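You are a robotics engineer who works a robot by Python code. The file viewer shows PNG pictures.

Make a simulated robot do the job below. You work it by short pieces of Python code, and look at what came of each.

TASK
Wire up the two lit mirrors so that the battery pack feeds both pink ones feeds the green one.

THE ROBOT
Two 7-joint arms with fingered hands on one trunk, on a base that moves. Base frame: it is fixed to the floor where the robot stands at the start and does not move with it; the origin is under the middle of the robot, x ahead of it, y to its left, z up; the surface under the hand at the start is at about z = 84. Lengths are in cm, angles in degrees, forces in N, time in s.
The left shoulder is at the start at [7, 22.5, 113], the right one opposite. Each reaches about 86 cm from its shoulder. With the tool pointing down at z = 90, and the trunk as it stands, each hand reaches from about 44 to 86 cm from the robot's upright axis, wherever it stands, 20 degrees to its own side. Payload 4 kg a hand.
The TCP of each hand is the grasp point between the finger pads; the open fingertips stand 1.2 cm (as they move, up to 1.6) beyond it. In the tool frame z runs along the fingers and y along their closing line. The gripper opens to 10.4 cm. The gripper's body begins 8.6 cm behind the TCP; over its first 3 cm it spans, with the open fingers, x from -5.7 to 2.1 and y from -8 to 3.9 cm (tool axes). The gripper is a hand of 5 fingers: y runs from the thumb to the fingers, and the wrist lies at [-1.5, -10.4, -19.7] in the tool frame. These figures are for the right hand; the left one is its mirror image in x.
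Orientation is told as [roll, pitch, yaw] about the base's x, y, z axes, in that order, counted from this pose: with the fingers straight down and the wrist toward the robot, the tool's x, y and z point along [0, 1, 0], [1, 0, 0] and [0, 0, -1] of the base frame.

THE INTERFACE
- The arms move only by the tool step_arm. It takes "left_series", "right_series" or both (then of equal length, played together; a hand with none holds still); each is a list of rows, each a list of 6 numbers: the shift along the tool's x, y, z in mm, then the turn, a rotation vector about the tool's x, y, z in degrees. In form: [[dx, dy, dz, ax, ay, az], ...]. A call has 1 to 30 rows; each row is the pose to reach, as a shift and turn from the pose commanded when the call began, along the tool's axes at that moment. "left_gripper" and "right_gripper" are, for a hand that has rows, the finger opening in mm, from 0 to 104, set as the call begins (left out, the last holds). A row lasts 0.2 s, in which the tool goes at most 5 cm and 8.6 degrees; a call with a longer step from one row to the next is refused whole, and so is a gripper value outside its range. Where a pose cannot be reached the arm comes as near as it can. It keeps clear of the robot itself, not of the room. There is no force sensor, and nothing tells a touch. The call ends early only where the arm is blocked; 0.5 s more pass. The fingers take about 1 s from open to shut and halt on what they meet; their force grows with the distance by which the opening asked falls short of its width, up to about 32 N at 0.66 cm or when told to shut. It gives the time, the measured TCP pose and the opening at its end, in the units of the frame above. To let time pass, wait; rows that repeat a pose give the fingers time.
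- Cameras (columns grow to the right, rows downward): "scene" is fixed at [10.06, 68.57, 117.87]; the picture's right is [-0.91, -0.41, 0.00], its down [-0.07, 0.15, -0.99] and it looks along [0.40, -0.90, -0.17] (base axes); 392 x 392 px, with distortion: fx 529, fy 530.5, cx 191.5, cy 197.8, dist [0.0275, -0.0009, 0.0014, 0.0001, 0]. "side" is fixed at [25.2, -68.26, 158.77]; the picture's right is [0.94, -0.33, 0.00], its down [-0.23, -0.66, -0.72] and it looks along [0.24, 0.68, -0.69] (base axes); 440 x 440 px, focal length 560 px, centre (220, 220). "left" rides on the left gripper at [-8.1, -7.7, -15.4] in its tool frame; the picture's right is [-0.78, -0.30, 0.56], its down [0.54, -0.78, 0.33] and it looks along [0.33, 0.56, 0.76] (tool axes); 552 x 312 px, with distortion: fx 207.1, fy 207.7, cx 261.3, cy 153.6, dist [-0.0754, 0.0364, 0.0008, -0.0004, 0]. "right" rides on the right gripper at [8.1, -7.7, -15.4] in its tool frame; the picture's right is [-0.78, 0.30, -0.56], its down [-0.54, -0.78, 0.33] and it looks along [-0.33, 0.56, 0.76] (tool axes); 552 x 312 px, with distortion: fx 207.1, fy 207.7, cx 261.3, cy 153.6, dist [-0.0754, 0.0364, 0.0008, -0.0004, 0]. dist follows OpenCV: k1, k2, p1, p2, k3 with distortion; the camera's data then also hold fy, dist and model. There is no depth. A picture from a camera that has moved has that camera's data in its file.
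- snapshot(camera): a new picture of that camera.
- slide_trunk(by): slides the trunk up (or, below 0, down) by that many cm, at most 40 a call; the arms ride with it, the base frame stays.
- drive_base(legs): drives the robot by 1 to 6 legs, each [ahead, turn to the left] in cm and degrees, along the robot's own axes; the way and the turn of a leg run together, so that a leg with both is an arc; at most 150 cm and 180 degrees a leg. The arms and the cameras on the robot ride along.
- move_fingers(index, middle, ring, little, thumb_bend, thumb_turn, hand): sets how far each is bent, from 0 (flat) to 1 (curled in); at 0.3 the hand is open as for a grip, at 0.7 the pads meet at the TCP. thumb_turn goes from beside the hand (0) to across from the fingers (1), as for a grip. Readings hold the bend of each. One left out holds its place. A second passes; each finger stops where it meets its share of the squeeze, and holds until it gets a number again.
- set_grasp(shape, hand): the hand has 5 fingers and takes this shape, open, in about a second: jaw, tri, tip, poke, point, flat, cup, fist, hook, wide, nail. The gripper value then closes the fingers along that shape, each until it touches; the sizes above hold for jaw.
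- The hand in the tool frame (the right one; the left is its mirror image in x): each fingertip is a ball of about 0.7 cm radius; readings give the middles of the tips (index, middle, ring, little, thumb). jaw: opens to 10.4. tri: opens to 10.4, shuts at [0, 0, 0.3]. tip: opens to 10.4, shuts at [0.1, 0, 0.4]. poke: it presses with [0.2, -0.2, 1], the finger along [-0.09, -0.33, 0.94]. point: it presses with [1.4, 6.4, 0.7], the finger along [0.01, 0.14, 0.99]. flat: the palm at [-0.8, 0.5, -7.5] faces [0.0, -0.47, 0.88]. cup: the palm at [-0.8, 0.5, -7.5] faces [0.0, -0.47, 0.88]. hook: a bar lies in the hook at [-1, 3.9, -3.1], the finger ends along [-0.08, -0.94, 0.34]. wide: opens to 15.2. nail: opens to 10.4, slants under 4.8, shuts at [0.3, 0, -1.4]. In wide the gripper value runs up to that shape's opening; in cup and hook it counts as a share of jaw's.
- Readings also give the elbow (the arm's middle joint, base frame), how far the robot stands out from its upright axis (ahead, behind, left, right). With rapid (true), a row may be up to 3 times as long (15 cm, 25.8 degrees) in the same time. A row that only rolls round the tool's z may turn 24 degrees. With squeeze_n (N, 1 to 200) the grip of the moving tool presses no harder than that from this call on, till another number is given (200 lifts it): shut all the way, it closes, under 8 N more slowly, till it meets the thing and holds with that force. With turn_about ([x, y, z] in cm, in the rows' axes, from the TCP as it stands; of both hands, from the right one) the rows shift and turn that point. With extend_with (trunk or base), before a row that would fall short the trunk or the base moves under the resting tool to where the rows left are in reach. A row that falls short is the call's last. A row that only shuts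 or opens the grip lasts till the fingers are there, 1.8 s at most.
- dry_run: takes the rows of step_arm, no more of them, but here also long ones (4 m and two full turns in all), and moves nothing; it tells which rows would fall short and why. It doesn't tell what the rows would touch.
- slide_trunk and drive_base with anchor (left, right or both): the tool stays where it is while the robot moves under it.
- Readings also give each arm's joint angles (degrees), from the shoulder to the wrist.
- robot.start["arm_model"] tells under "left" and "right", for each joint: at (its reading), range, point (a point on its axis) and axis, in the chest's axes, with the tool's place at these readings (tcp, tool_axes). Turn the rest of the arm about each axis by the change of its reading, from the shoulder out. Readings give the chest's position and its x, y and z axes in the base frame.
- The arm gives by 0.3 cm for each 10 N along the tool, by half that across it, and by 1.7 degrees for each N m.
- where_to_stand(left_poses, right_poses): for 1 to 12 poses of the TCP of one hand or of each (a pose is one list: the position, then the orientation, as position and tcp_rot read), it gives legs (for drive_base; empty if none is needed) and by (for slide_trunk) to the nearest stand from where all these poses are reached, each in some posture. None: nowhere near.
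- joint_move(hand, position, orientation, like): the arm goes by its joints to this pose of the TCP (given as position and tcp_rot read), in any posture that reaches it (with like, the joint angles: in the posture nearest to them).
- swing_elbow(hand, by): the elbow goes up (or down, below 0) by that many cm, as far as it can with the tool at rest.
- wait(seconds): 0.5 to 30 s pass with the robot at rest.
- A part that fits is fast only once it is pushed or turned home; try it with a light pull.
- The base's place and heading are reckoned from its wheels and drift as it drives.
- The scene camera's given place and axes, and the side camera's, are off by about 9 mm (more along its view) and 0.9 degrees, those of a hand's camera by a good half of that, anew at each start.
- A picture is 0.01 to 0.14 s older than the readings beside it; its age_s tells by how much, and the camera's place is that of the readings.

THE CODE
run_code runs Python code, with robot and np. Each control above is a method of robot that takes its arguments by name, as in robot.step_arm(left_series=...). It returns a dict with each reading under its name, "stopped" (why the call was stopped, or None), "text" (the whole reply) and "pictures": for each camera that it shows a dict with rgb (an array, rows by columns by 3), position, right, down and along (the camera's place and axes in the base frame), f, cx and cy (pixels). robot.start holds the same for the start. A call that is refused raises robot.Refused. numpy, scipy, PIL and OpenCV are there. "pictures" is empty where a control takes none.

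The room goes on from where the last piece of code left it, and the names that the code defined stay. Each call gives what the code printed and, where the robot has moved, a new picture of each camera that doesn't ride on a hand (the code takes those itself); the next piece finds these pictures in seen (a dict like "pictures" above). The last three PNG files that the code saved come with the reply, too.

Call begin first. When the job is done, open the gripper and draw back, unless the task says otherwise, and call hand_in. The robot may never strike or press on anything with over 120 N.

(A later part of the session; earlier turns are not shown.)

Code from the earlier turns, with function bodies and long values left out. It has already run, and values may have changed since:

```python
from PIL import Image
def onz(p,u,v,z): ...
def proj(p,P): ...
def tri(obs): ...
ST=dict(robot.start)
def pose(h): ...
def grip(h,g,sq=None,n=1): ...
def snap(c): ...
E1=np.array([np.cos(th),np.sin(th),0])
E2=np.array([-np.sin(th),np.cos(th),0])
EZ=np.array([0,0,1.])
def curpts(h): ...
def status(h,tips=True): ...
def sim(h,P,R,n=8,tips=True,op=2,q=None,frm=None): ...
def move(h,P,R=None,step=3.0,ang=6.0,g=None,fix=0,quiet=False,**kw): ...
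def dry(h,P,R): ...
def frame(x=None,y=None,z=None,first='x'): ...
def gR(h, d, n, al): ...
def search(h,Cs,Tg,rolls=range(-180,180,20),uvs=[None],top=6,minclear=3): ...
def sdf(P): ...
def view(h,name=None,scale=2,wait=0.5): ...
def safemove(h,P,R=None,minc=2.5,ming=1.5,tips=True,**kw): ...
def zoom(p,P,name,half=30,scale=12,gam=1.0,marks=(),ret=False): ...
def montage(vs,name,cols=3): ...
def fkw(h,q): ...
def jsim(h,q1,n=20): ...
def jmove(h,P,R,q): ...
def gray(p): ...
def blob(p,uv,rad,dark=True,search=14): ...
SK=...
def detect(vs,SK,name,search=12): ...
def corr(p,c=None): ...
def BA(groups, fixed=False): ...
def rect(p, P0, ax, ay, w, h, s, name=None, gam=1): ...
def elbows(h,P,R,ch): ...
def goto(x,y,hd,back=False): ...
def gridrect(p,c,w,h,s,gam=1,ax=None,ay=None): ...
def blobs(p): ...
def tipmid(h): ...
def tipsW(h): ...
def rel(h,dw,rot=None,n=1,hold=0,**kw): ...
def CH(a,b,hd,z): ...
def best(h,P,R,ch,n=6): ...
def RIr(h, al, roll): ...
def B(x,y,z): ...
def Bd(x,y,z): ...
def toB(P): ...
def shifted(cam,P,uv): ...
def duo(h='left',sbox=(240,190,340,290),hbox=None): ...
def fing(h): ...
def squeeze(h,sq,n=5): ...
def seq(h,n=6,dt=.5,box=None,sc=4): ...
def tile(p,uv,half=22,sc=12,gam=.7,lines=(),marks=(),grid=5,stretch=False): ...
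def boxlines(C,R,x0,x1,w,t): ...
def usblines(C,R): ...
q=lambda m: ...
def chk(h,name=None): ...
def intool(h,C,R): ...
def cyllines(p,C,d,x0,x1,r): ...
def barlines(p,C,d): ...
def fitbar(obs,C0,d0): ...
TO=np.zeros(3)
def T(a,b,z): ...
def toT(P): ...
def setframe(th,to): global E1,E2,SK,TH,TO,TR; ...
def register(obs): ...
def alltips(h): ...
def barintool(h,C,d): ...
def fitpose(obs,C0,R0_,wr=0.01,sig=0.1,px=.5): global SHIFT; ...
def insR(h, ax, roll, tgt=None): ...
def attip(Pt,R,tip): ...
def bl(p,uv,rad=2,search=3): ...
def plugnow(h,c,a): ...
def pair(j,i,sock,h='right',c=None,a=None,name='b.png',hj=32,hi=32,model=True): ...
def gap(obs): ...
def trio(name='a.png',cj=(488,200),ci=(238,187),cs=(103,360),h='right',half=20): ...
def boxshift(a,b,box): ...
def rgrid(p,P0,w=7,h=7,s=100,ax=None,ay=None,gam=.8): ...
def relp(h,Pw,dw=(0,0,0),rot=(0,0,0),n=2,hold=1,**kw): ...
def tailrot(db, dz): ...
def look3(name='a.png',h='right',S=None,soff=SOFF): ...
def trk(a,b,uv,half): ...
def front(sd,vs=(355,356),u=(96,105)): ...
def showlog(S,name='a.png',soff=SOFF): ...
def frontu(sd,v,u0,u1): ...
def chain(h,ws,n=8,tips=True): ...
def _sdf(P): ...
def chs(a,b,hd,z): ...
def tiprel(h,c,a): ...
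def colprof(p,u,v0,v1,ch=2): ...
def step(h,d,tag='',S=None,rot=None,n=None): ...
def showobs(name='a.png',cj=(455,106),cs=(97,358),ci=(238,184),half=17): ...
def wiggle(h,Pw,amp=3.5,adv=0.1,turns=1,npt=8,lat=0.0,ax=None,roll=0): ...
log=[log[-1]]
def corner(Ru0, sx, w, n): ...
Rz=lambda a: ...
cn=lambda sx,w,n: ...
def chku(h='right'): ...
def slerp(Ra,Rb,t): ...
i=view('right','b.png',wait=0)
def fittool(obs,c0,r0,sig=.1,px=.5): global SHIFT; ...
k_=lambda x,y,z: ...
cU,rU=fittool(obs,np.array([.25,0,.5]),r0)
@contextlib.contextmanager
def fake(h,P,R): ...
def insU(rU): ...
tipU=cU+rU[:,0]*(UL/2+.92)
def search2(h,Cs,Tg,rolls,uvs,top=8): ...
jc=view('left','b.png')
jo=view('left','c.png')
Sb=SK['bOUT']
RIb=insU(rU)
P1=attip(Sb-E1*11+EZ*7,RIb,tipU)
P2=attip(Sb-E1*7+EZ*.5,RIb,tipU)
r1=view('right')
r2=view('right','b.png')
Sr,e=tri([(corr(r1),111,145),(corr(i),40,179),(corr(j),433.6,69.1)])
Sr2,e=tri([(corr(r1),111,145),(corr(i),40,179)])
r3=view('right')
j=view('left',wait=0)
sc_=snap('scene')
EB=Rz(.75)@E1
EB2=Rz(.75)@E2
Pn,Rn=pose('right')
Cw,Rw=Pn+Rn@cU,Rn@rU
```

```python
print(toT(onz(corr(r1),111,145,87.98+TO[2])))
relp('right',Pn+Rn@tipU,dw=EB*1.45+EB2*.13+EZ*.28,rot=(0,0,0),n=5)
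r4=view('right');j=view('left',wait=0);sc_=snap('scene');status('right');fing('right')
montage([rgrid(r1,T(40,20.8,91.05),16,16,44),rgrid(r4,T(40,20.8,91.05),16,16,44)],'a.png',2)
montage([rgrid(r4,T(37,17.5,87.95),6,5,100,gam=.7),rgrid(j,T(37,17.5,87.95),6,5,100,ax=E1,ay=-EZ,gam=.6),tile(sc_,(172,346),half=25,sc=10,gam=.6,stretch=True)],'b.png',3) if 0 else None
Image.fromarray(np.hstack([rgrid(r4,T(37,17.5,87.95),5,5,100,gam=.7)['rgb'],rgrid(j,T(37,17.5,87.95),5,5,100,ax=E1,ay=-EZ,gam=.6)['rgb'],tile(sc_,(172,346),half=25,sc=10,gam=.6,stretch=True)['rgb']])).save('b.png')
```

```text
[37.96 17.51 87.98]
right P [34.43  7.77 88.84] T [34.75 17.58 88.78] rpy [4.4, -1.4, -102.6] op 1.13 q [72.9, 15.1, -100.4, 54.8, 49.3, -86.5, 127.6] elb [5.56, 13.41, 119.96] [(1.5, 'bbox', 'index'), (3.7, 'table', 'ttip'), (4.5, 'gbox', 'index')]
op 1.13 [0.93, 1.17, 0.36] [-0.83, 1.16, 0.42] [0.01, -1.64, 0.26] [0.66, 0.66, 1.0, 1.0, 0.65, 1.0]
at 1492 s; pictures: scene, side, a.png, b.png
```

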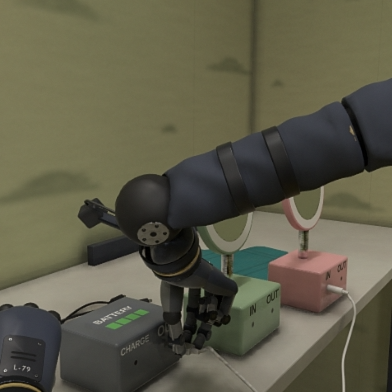

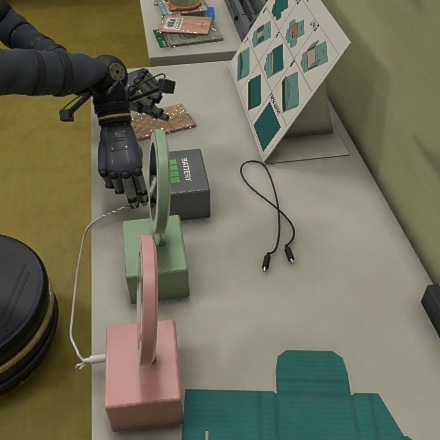

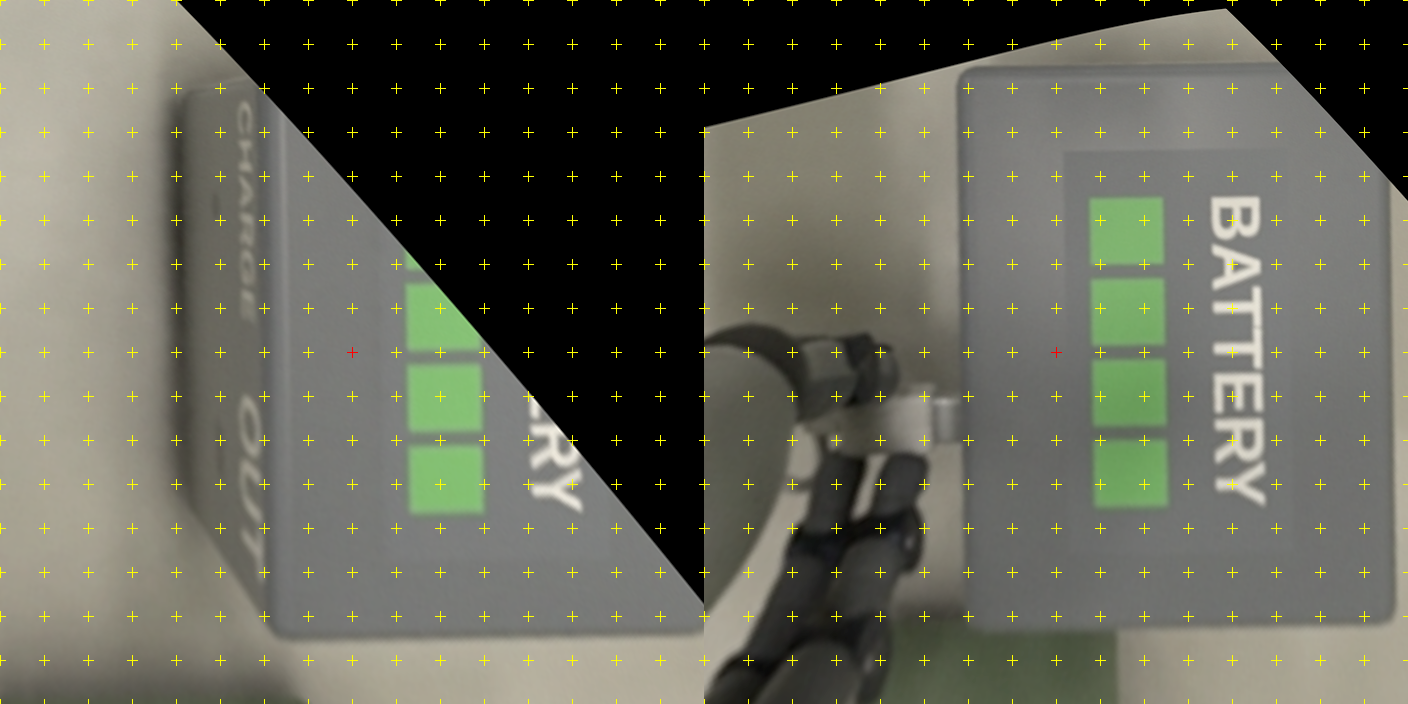

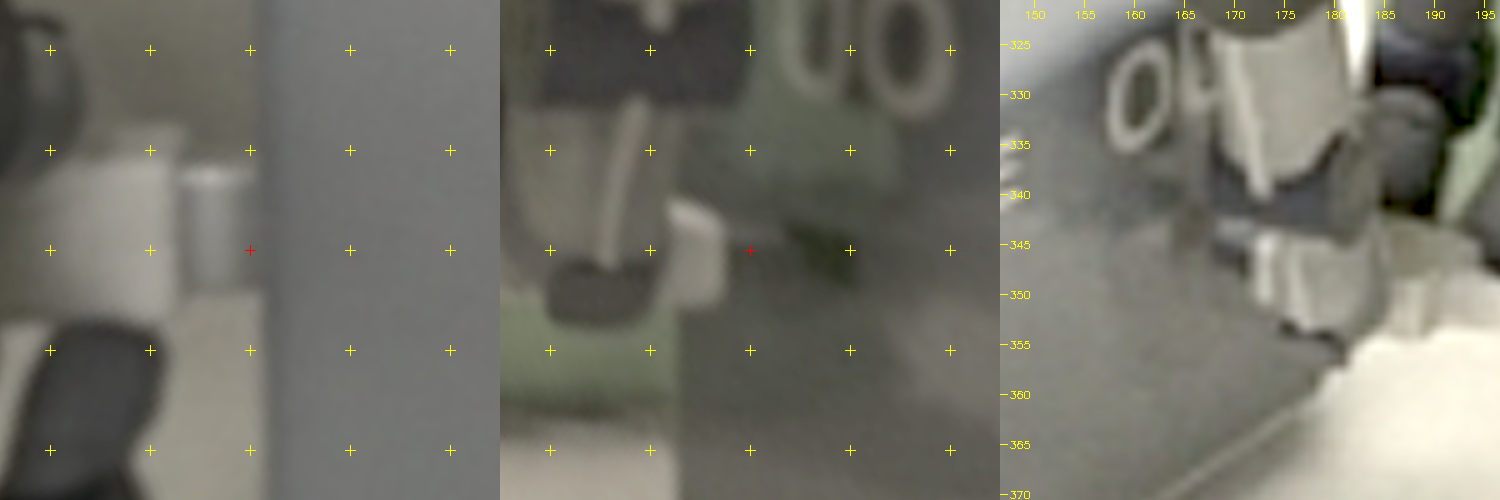

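```python
BB=(165,148,212,216);SD2=snap('side')
Sr=T(37.85,17.6,87.95)
def stepb(d,tag=''):
    h='right'
    if d is not None: rel(h,d,n=max(2,int(np.linalg.norm(d)/.25)),hold=1)
    i=view(h);j=view('left',wait=0);sd=snap('side');log.append((i,j,snap('scene')))
    print(tag,toT(pose(h)[0]),ST[h+'_tcp_rot'],'box',boxshift(SD2,sd,(172,148,214,220)),'op',ST[h+'_opening'],ST[h+'_fingertips'][0],ST[h+'_fingertips'][4])
def showb(name='a.png'):
    n=len(log);s=min(90,int(1560/n/5))
    top=[rgrid(l[0],T(36.5,17.5,87.95),5,4,s,gam=.6) for l in log];mid=[rgrid(l[1],T(36.5,17.5,87.95),5,4,s,ax=E1,ay=-EZ,gam=.5) for l in log]
    montage(top+mid,name,n)
log=[]
stepb(EB*.45-EB2*.08,'4.5')
for k in (6,7.5,9): stepb(EB*.15,str(k))
showb()
```

```text
4.5 [35.13 17.41 88.69] [4.4, -1.4, -102.6] box [0.   0.01] op 1.13 [0.93, 1.17, 0.36] [0.01, -1.64, 0.26]
6 [35.31 17.46 88.71] [4.4, -1.4, -102.6] box [-0.    0.03] op 1.13 [0.93, 1.17, 0.36] [0.01, -1.64, 0.26]
7.5 [35.49 17.46 88.71] [4.4, -1.4, -102.6] box [-0.01  0.01] op 1.16 [0.93, 1.17, 0.36] [0.01, -1.64, 0.26]
9 [35.47 17.48 88.75] [4.3, -1.4, -102.6] box [-0.01  0.01] op 1.17 [0.93, 1.17, 0.36] [0.05, -1.49, 0.33]
at 1497 s; pictures: scene, side, a.png
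```

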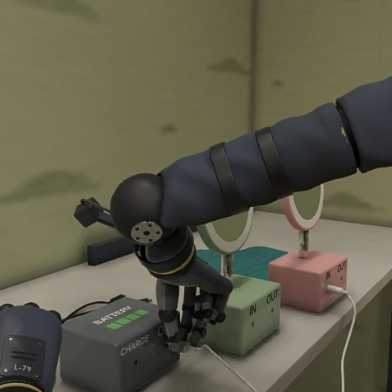

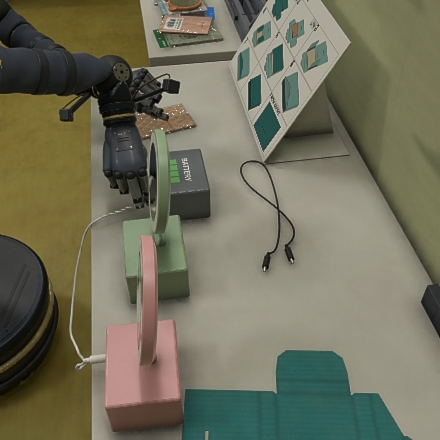

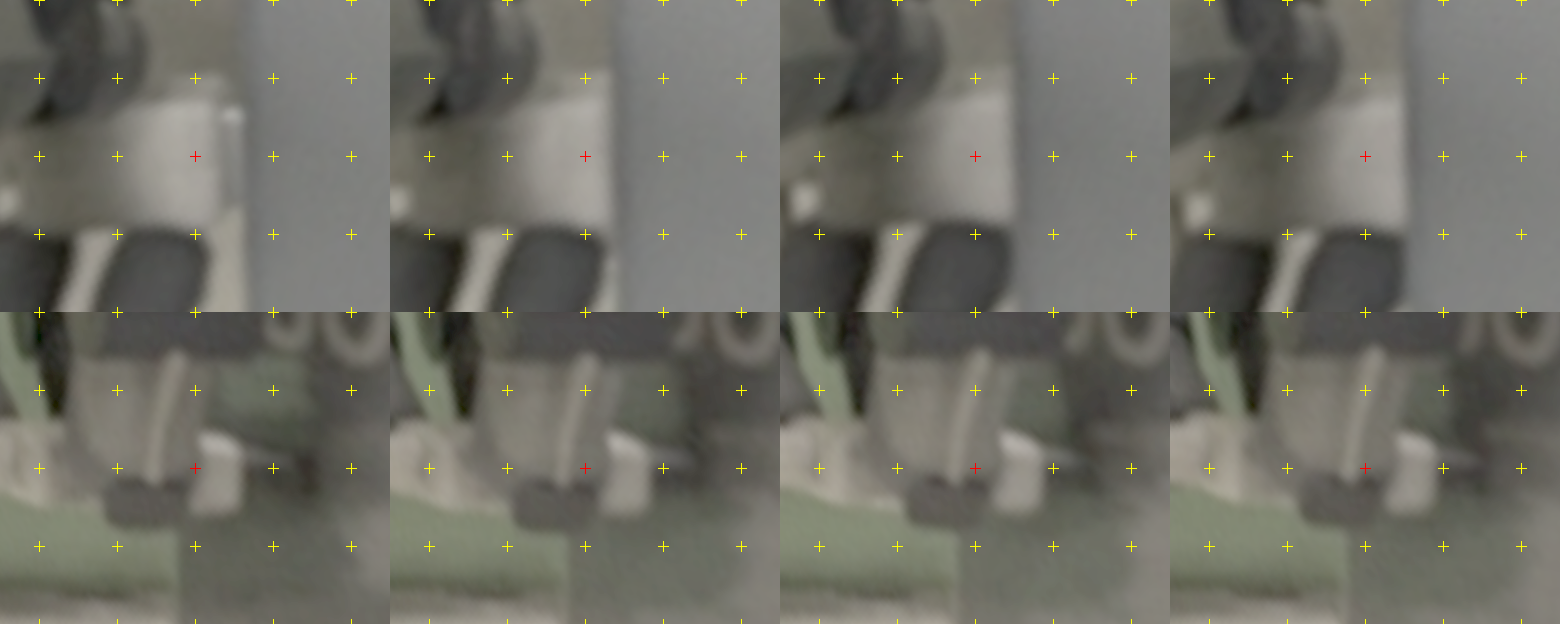

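```python
log=[log[-1]]
wiggle('right',Sr,2.5,.05,turns=2,npt=10,ax=EB,roll=0,lat=.04);stepb(None,'w1')
wiggle('right',Sr,2.5,.12,turns=2,npt=10,ax=EB,roll=2);stepb(None,'w2')
wiggle('right',Sr,2.5,.12,turns=2,npt=10,ax=EB,roll=0);stepb(None,'w3')
showb();montage([tile(l[0],(250,186),half=24,sc=8,gam=.7,stretch=True) for l in log],'b.png',4)
```

```text
w1 [35.62 17.51 88.75] [4.5, -1.4, -102.6] box [-0.01  0.  ] op 1.15 [0.93, 1.17, 0.36] [0.03, -1.46, 0.28]
w2 [35.7  17.51 88.75] [4.7, -1.7, -102.7] box [-0.    0.03] op 1.05 [0.93, 1.17, 0.36] [0.02, -1.58, 0.36]
w3 [35.81 17.48 88.88] [4.5, -1.5, -102.7] box [0.02 0.01] op 1.1 [0.93, 1.17, 0.36] [0.02, -1.58, 0.36]
at 1513 s; pictures: scene, side, a.png, b.png
```

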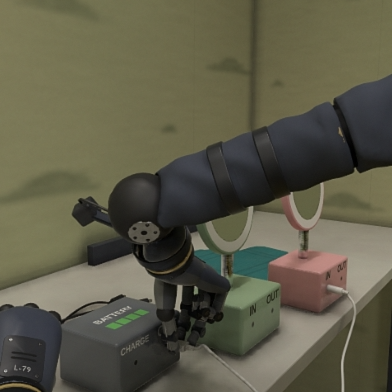

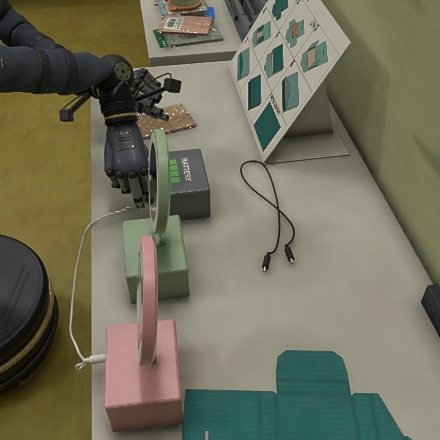

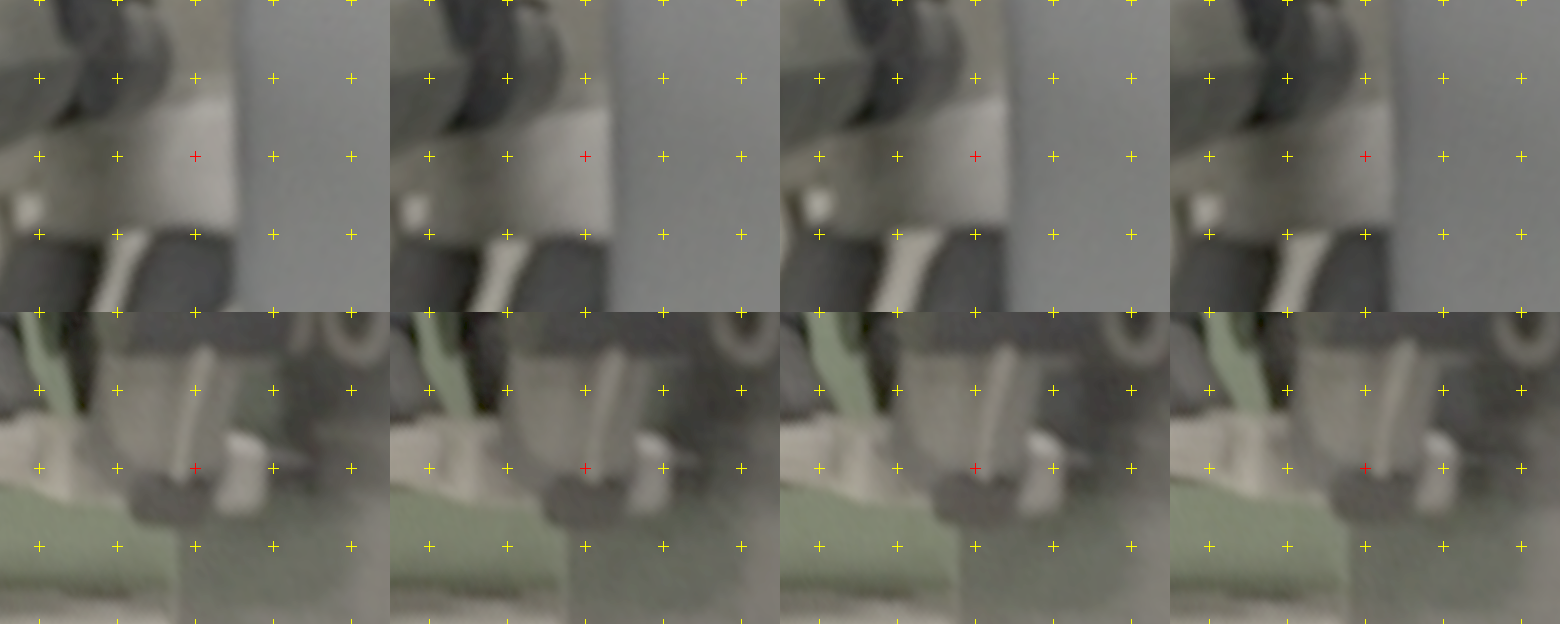

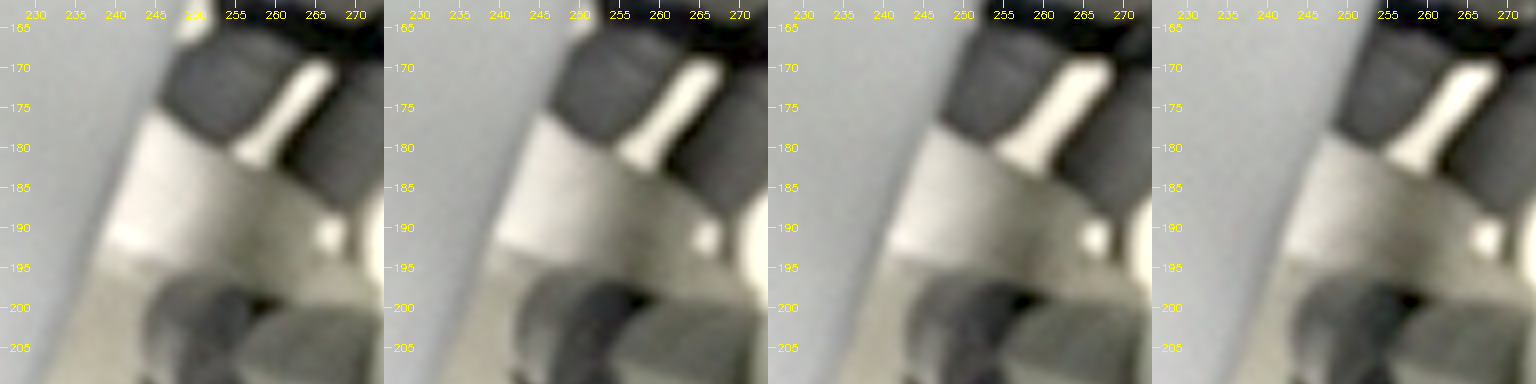

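```python
log=[log[-1]]
squeeze('right',15)
wiggle('right',Sr,2.5,.08,turns=2,npt=10,ax=EB,roll=0);stepb(None,'w1')
wiggle('right',Sr,2.5,.12,turns=2,npt=10,ax=EB,roll=0);stepb(None,'w2')
showb();montage([tile(l[0],(250,186),half=24,sc=8,gam=.7,stretch=True) for l in log],'b.png',3)
```

```text
w1 [35.85 17.48 88.85] [4.3, -1.6, -102.8] box [0.02 0.01] op 1.03 [0.82, 1.2, 0.42] [-0.01, -1.41, 0.37]
w2 [35.93 17.32 88.96] [4.2, -1.7, -102.5] box [0.   0.03] op 1.16 [0.89, 1.23, 0.42] [-0.01, -1.41, 0.37]
at 1524 s; pictures: scene, side, a.png, b.png
```

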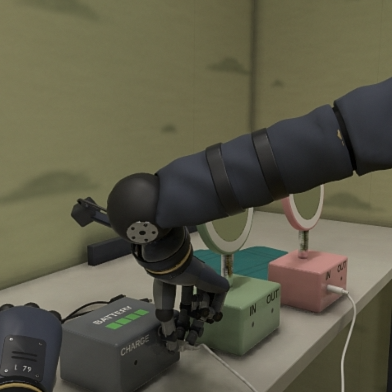

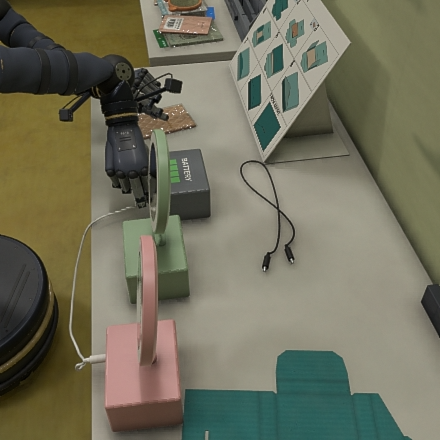

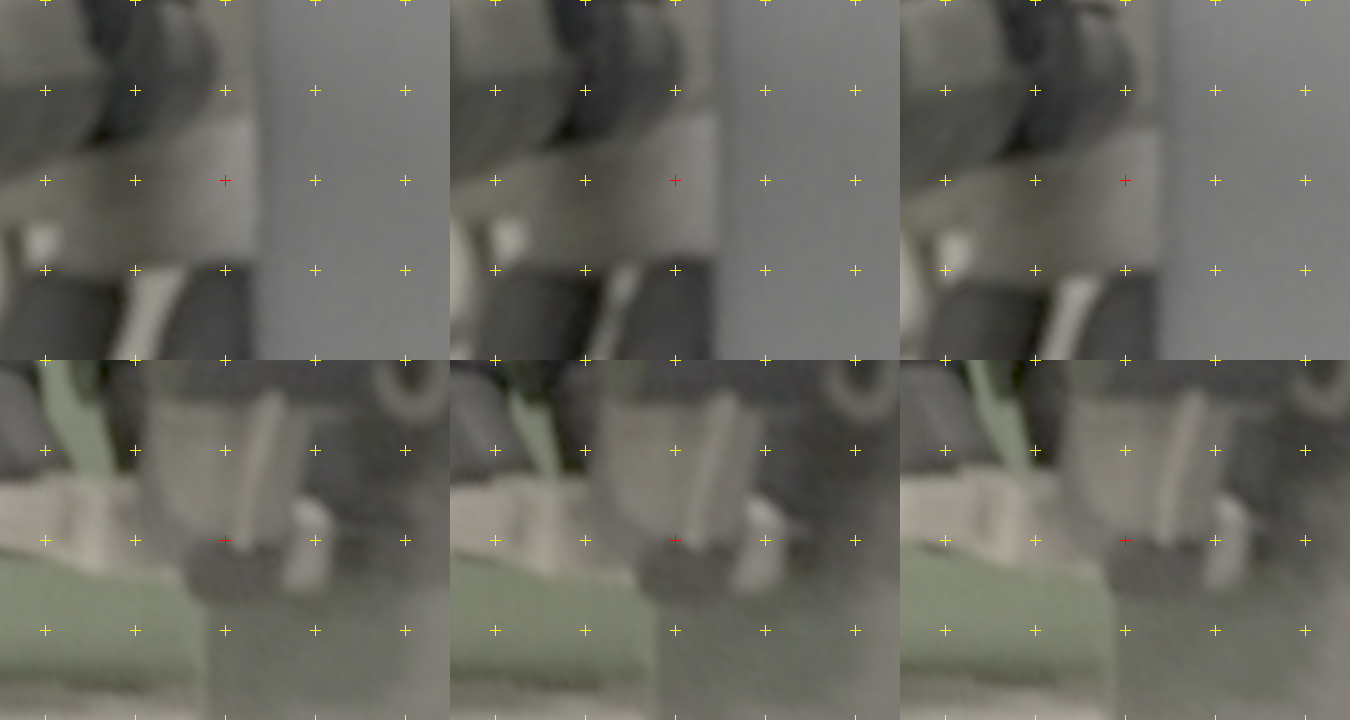

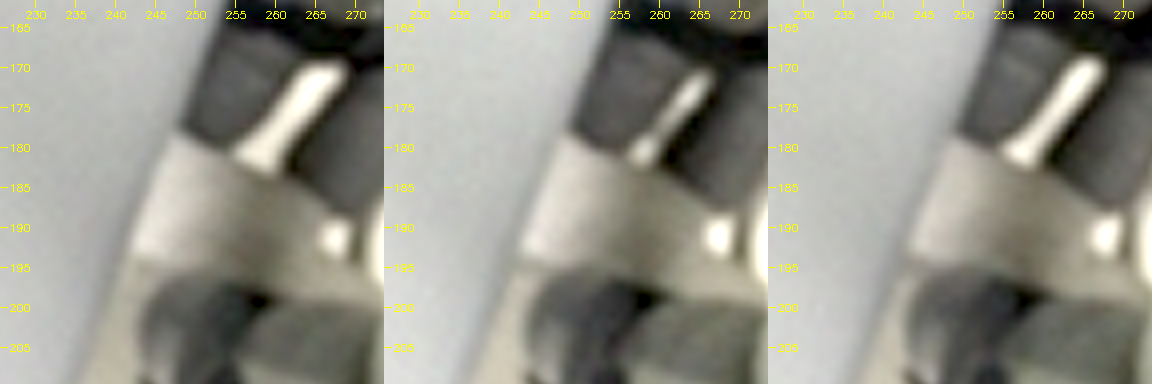

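```python
log=[log[-1]]
rel('right',-EB*.25,n=2,hold=1)
for g in (18,26): grip('right',g,n=2)
stepb(None,'open')
stepb(-EB*.5-EZ*.2,'back')
montage([tile(l[1],(445,58),half=28,sc=9,gam=.6,stretch=True) for l in log]+[tile(l[0],(252,186),half=28,sc=9,gam=.7,stretch=True) for l in log],'b.png',3);showb()
```

```text
open [35.91 17.46 88.76] [4.4, -1.6, -102.5] box [0.   0.02] op 2.42 [0.9, 2.02, 0.4] [0.03, -2.08, 0.24]
back [35.53 17.35 88.54] [4.4, -1.6, -102.5] box [0.02 0.02] op 2.42 [0.9, 2.02, 0.4] [0.03, -2.08, 0.24]
at 1529 s; pictures: scene, side, b.png, a.png
```

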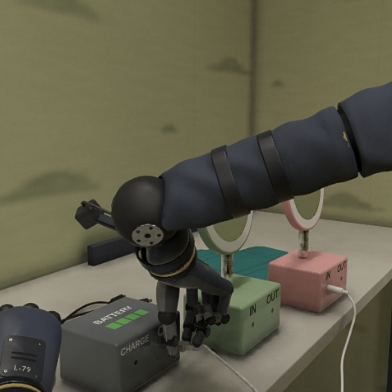

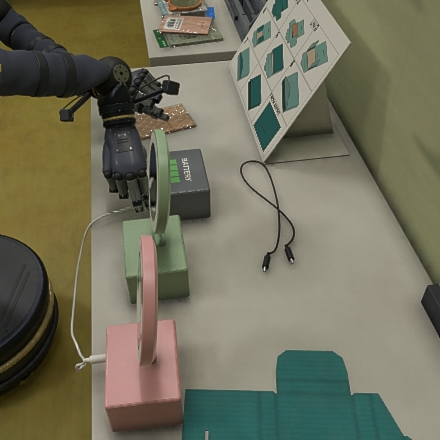

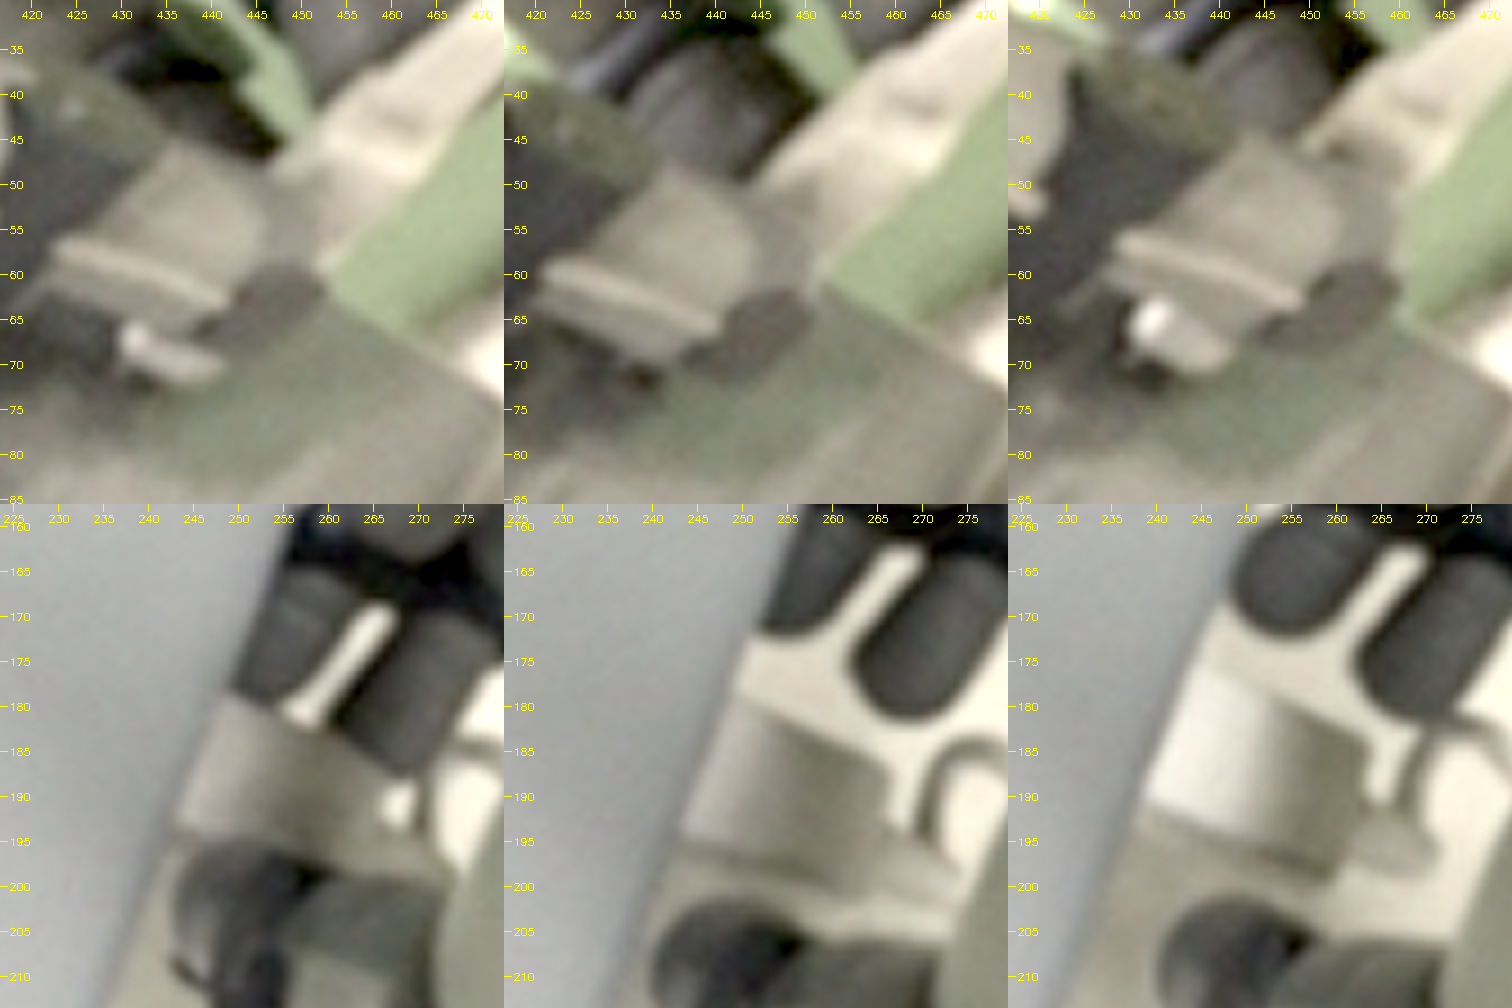

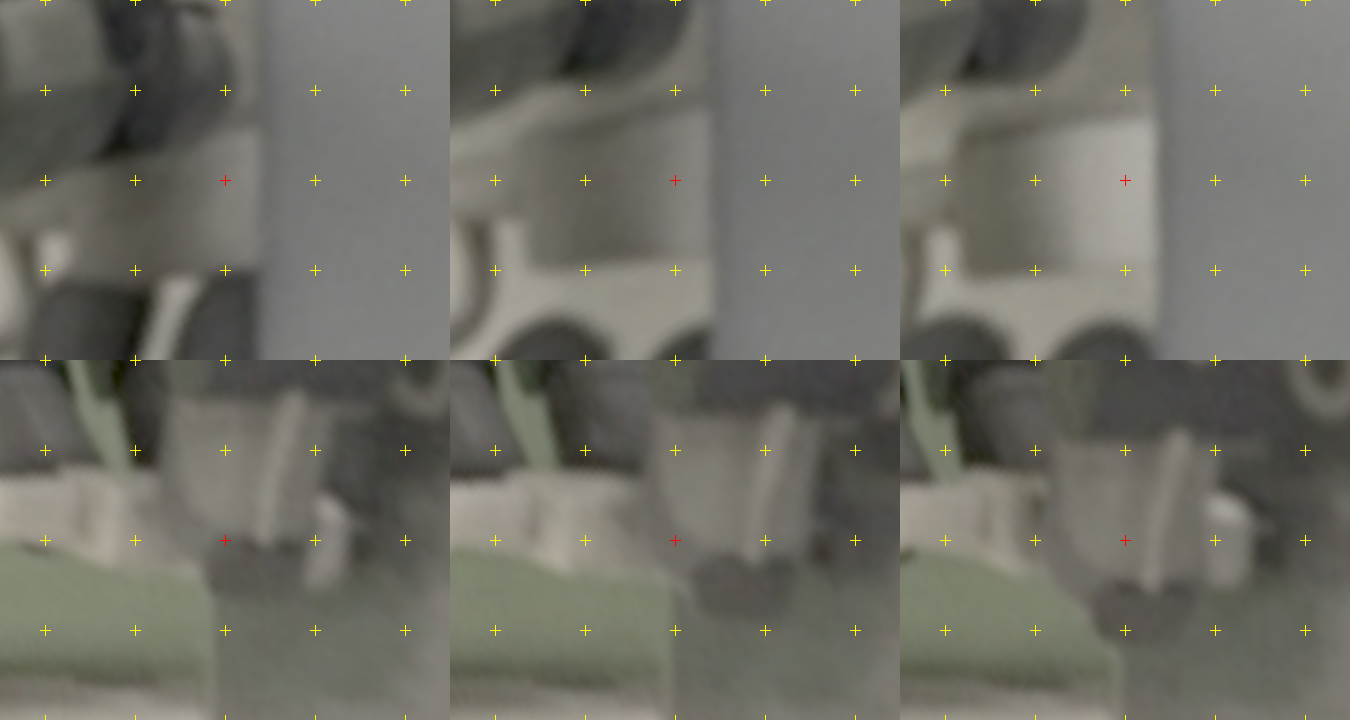

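```python
log=[log[-1]]
grip('right',0,8,n=4);squeeze('right',16);stepb(None,'closed')
wiggle('right',Sr,2.2,.25,turns=2,npt=10,ax=EB);stepb(None,'w1')
wiggle('right',Sr,2.2,.15,turns=2,npt=10,ax=EB);stepb(None,'w2')
montage([tile(l[1],(445,58),half=24,sc=8,gam=.6,stretch=True) for l in log]+[tile(l[0],(252,186),half=24,sc=8,gam=.7,stretch=True) for l in log],'b.png',4);showb()
```

```text
closed [35.35 17.34 88.56] [4.3, -1.6, -102.7] box [0.04 0.02] op 0.71 [1.03, 1.24, 0.45] [0.11, -1.33, 0.25]
w1 [35.45 17.32 88.59] [4.0, -1.6, -102.9] box [0.02 0.02] op 0.7 [1.03, 1.24, 0.45] [-0.12, -1.32, 0.32]
w2 [35.52 17.39 88.68] [4.0, -1.6, -102.9] box [0.05 0.02] op 0.7 [1.03, 1.24, 0.45] [-0.22, -1.24, 0.27]
at 1542 s; pictures: scene, side, b.png, a.png
```

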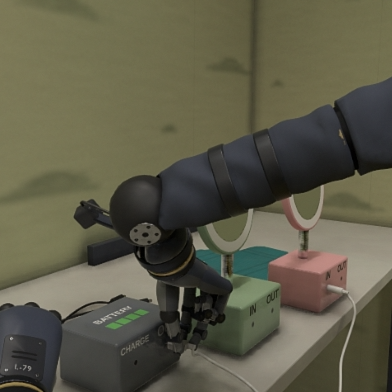

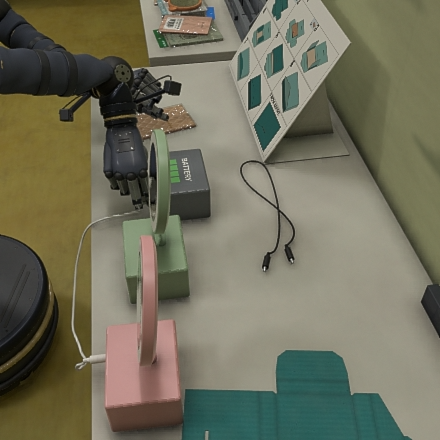

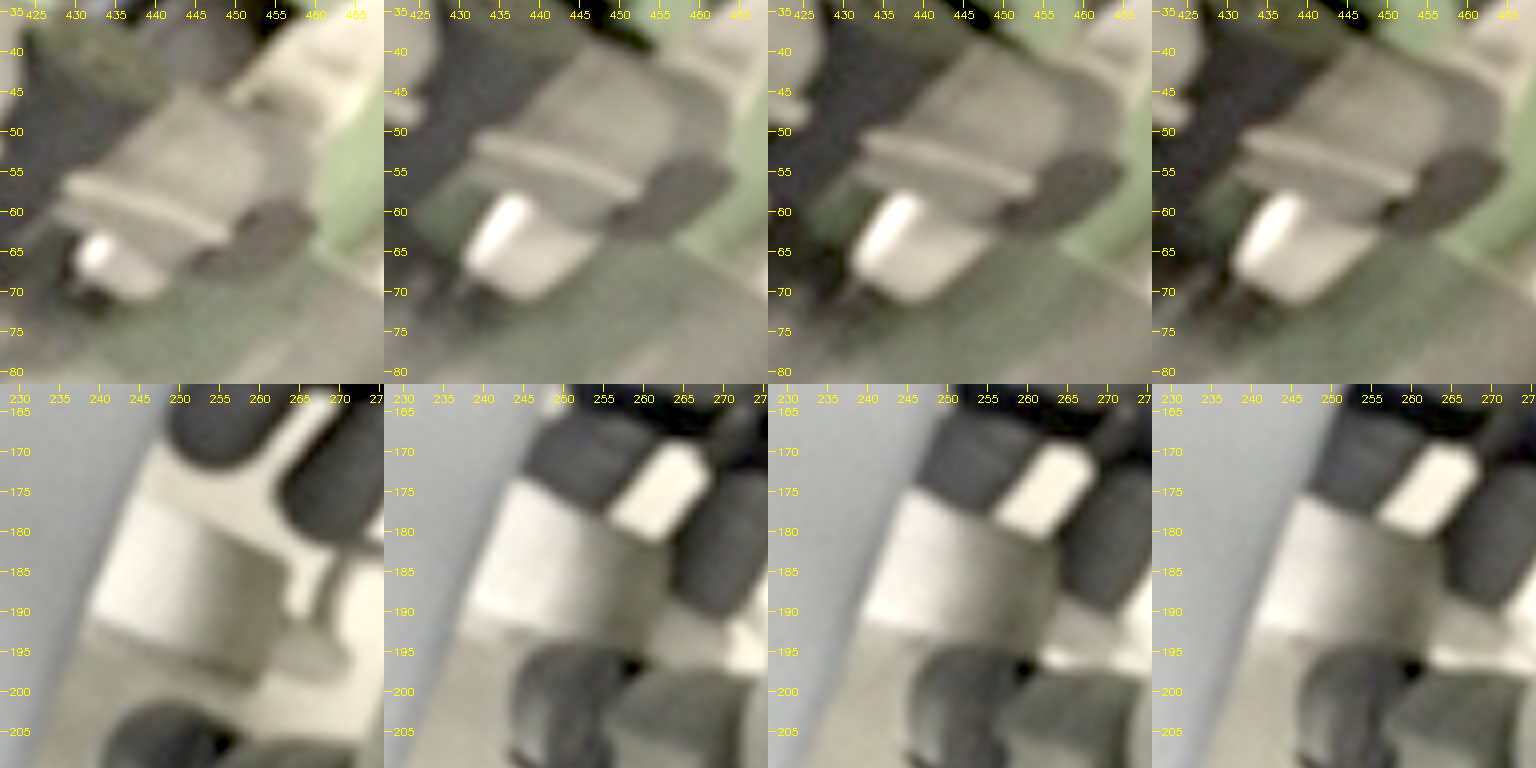

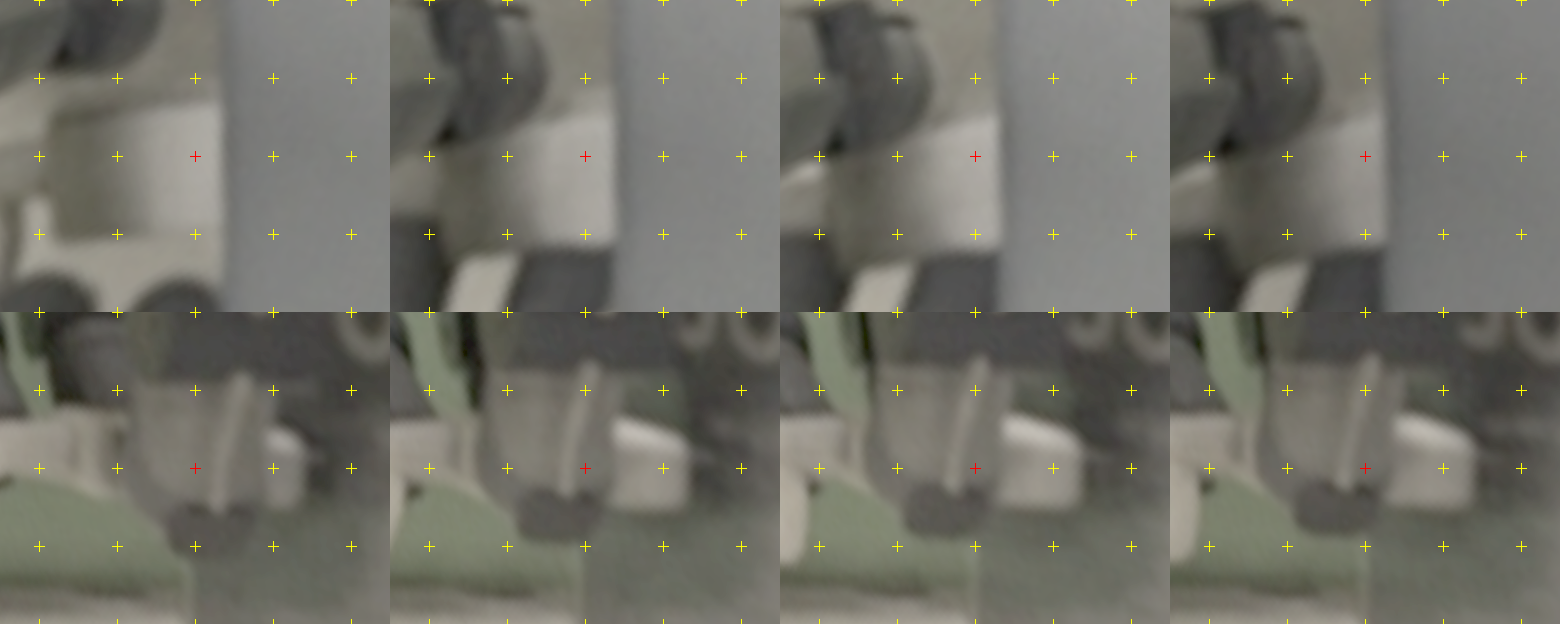

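```python
log=[log[-1]]
relp('right',Sr,dw=EB2*.12,rot=tailrot(4,0),n=5);stepb(None,'yaw')
wiggle('right',Sr,2.2,.05,turns=2,npt=10,ax=EB);stepb(None,'w1')
montage([tile(l[1],(445,58),half=24,sc=8,gam=.6,stretch=True) for l in log]+[tile(l[0],(252,186),half=24,sc=8,gam=.7,stretch=True) for l in log],'b.png',3);showb()
```

```text
yaw [35.57 17.48 88.61] [4.3, -1.5, -107.0] box [0.04 0.02] op 0.7 [1.03, 1.24, 0.45] [-0.24, -1.23, 0.37]
w1 [35.6  17.65 88.58] [4.5, -1.5, -107.0] box [0.06 0.02] op 0.66 [1.03, 1.24, 0.45] [-0.24, -1.23, 0.37]
at 1549 s; pictures: scene, side, b.png, a.png
```

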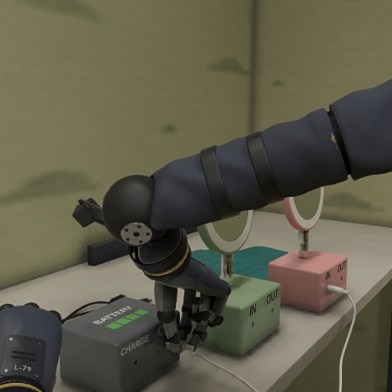

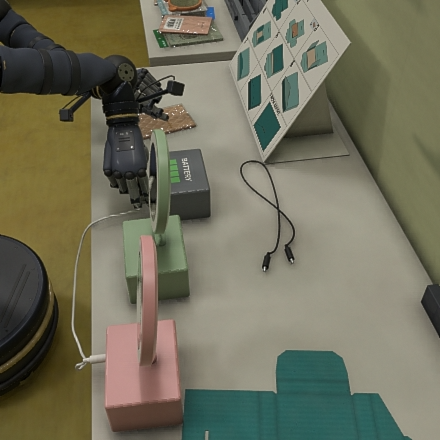

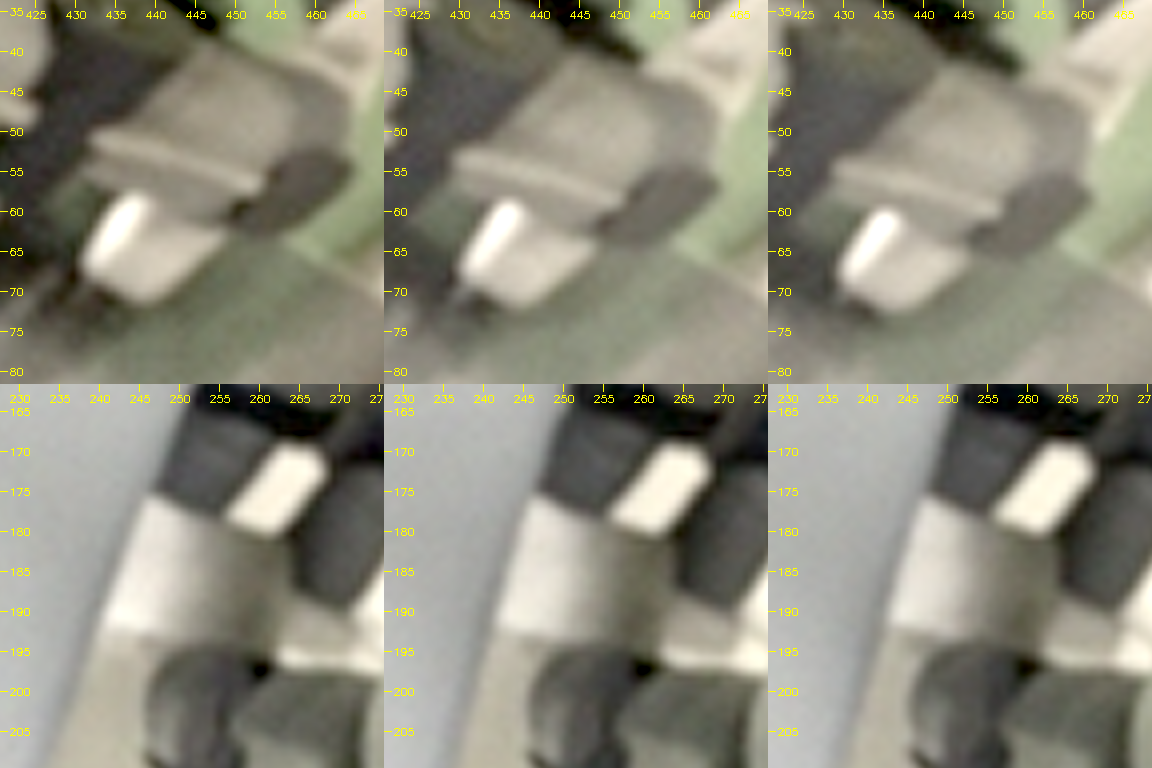

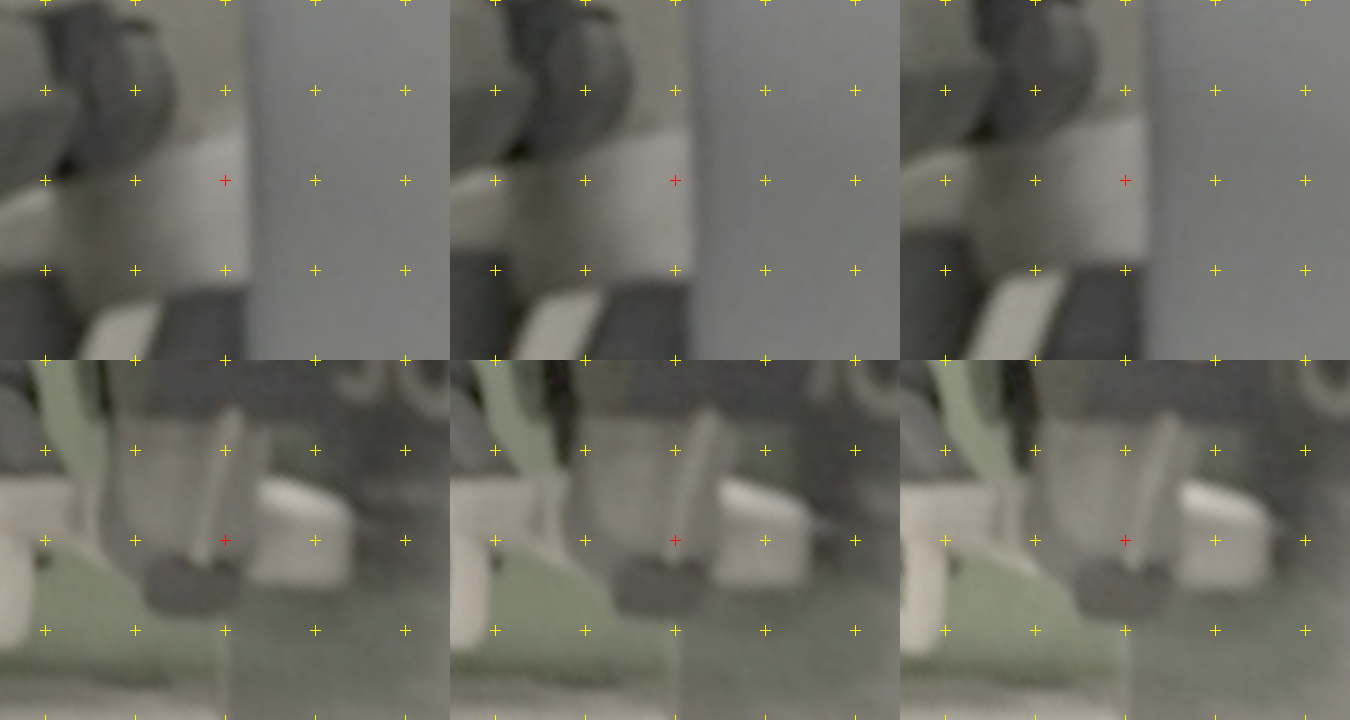

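```python
log=[log[-1]]
relp('right',Sr,dw=EB2*.08,rot=tailrot(3,0),n=5);stepb(None,'yaw')
wiggle('right',Sr,2.2,.08,turns=2,npt=10,ax=EB);stepb(None,'w1')
wiggle('right',Sr,2.0,.06,turns=2,npt=10,ax=EB);stepb(None,'w2')
montage([tile(l[1],(445,58),half=24,sc=8,gam=.6,stretch=True) for l in log]+[tile(l[0],(252,186),half=24,sc=8,gam=.7,stretch=True) for l in log],'b.png',4);showb()
```

```text
yaw [35.62 17.71 88.56] [4.4, -1.7, -110.0] box [0.03 0.01] op 0.66 [1.03, 1.24, 0.45] [-0.24, -1.23, 0.37]
w1 [35.72 17.71 88.55] [4.0, -1.6, -110.2] box [0.03 0.  ] op 0.66 [0.98, 1.32, 0.48] [-0.24, -1.23, 0.37]
w2 [35.75 17.81 88.62] [4.3, -1.6, -110.0] box [0.05 0.01] op 0.66 [0.98, 1.32, 0.48] [-0.24, -1.23, 0.37]
at 1561 s; pictures: scene, side, b.png, a.png
```

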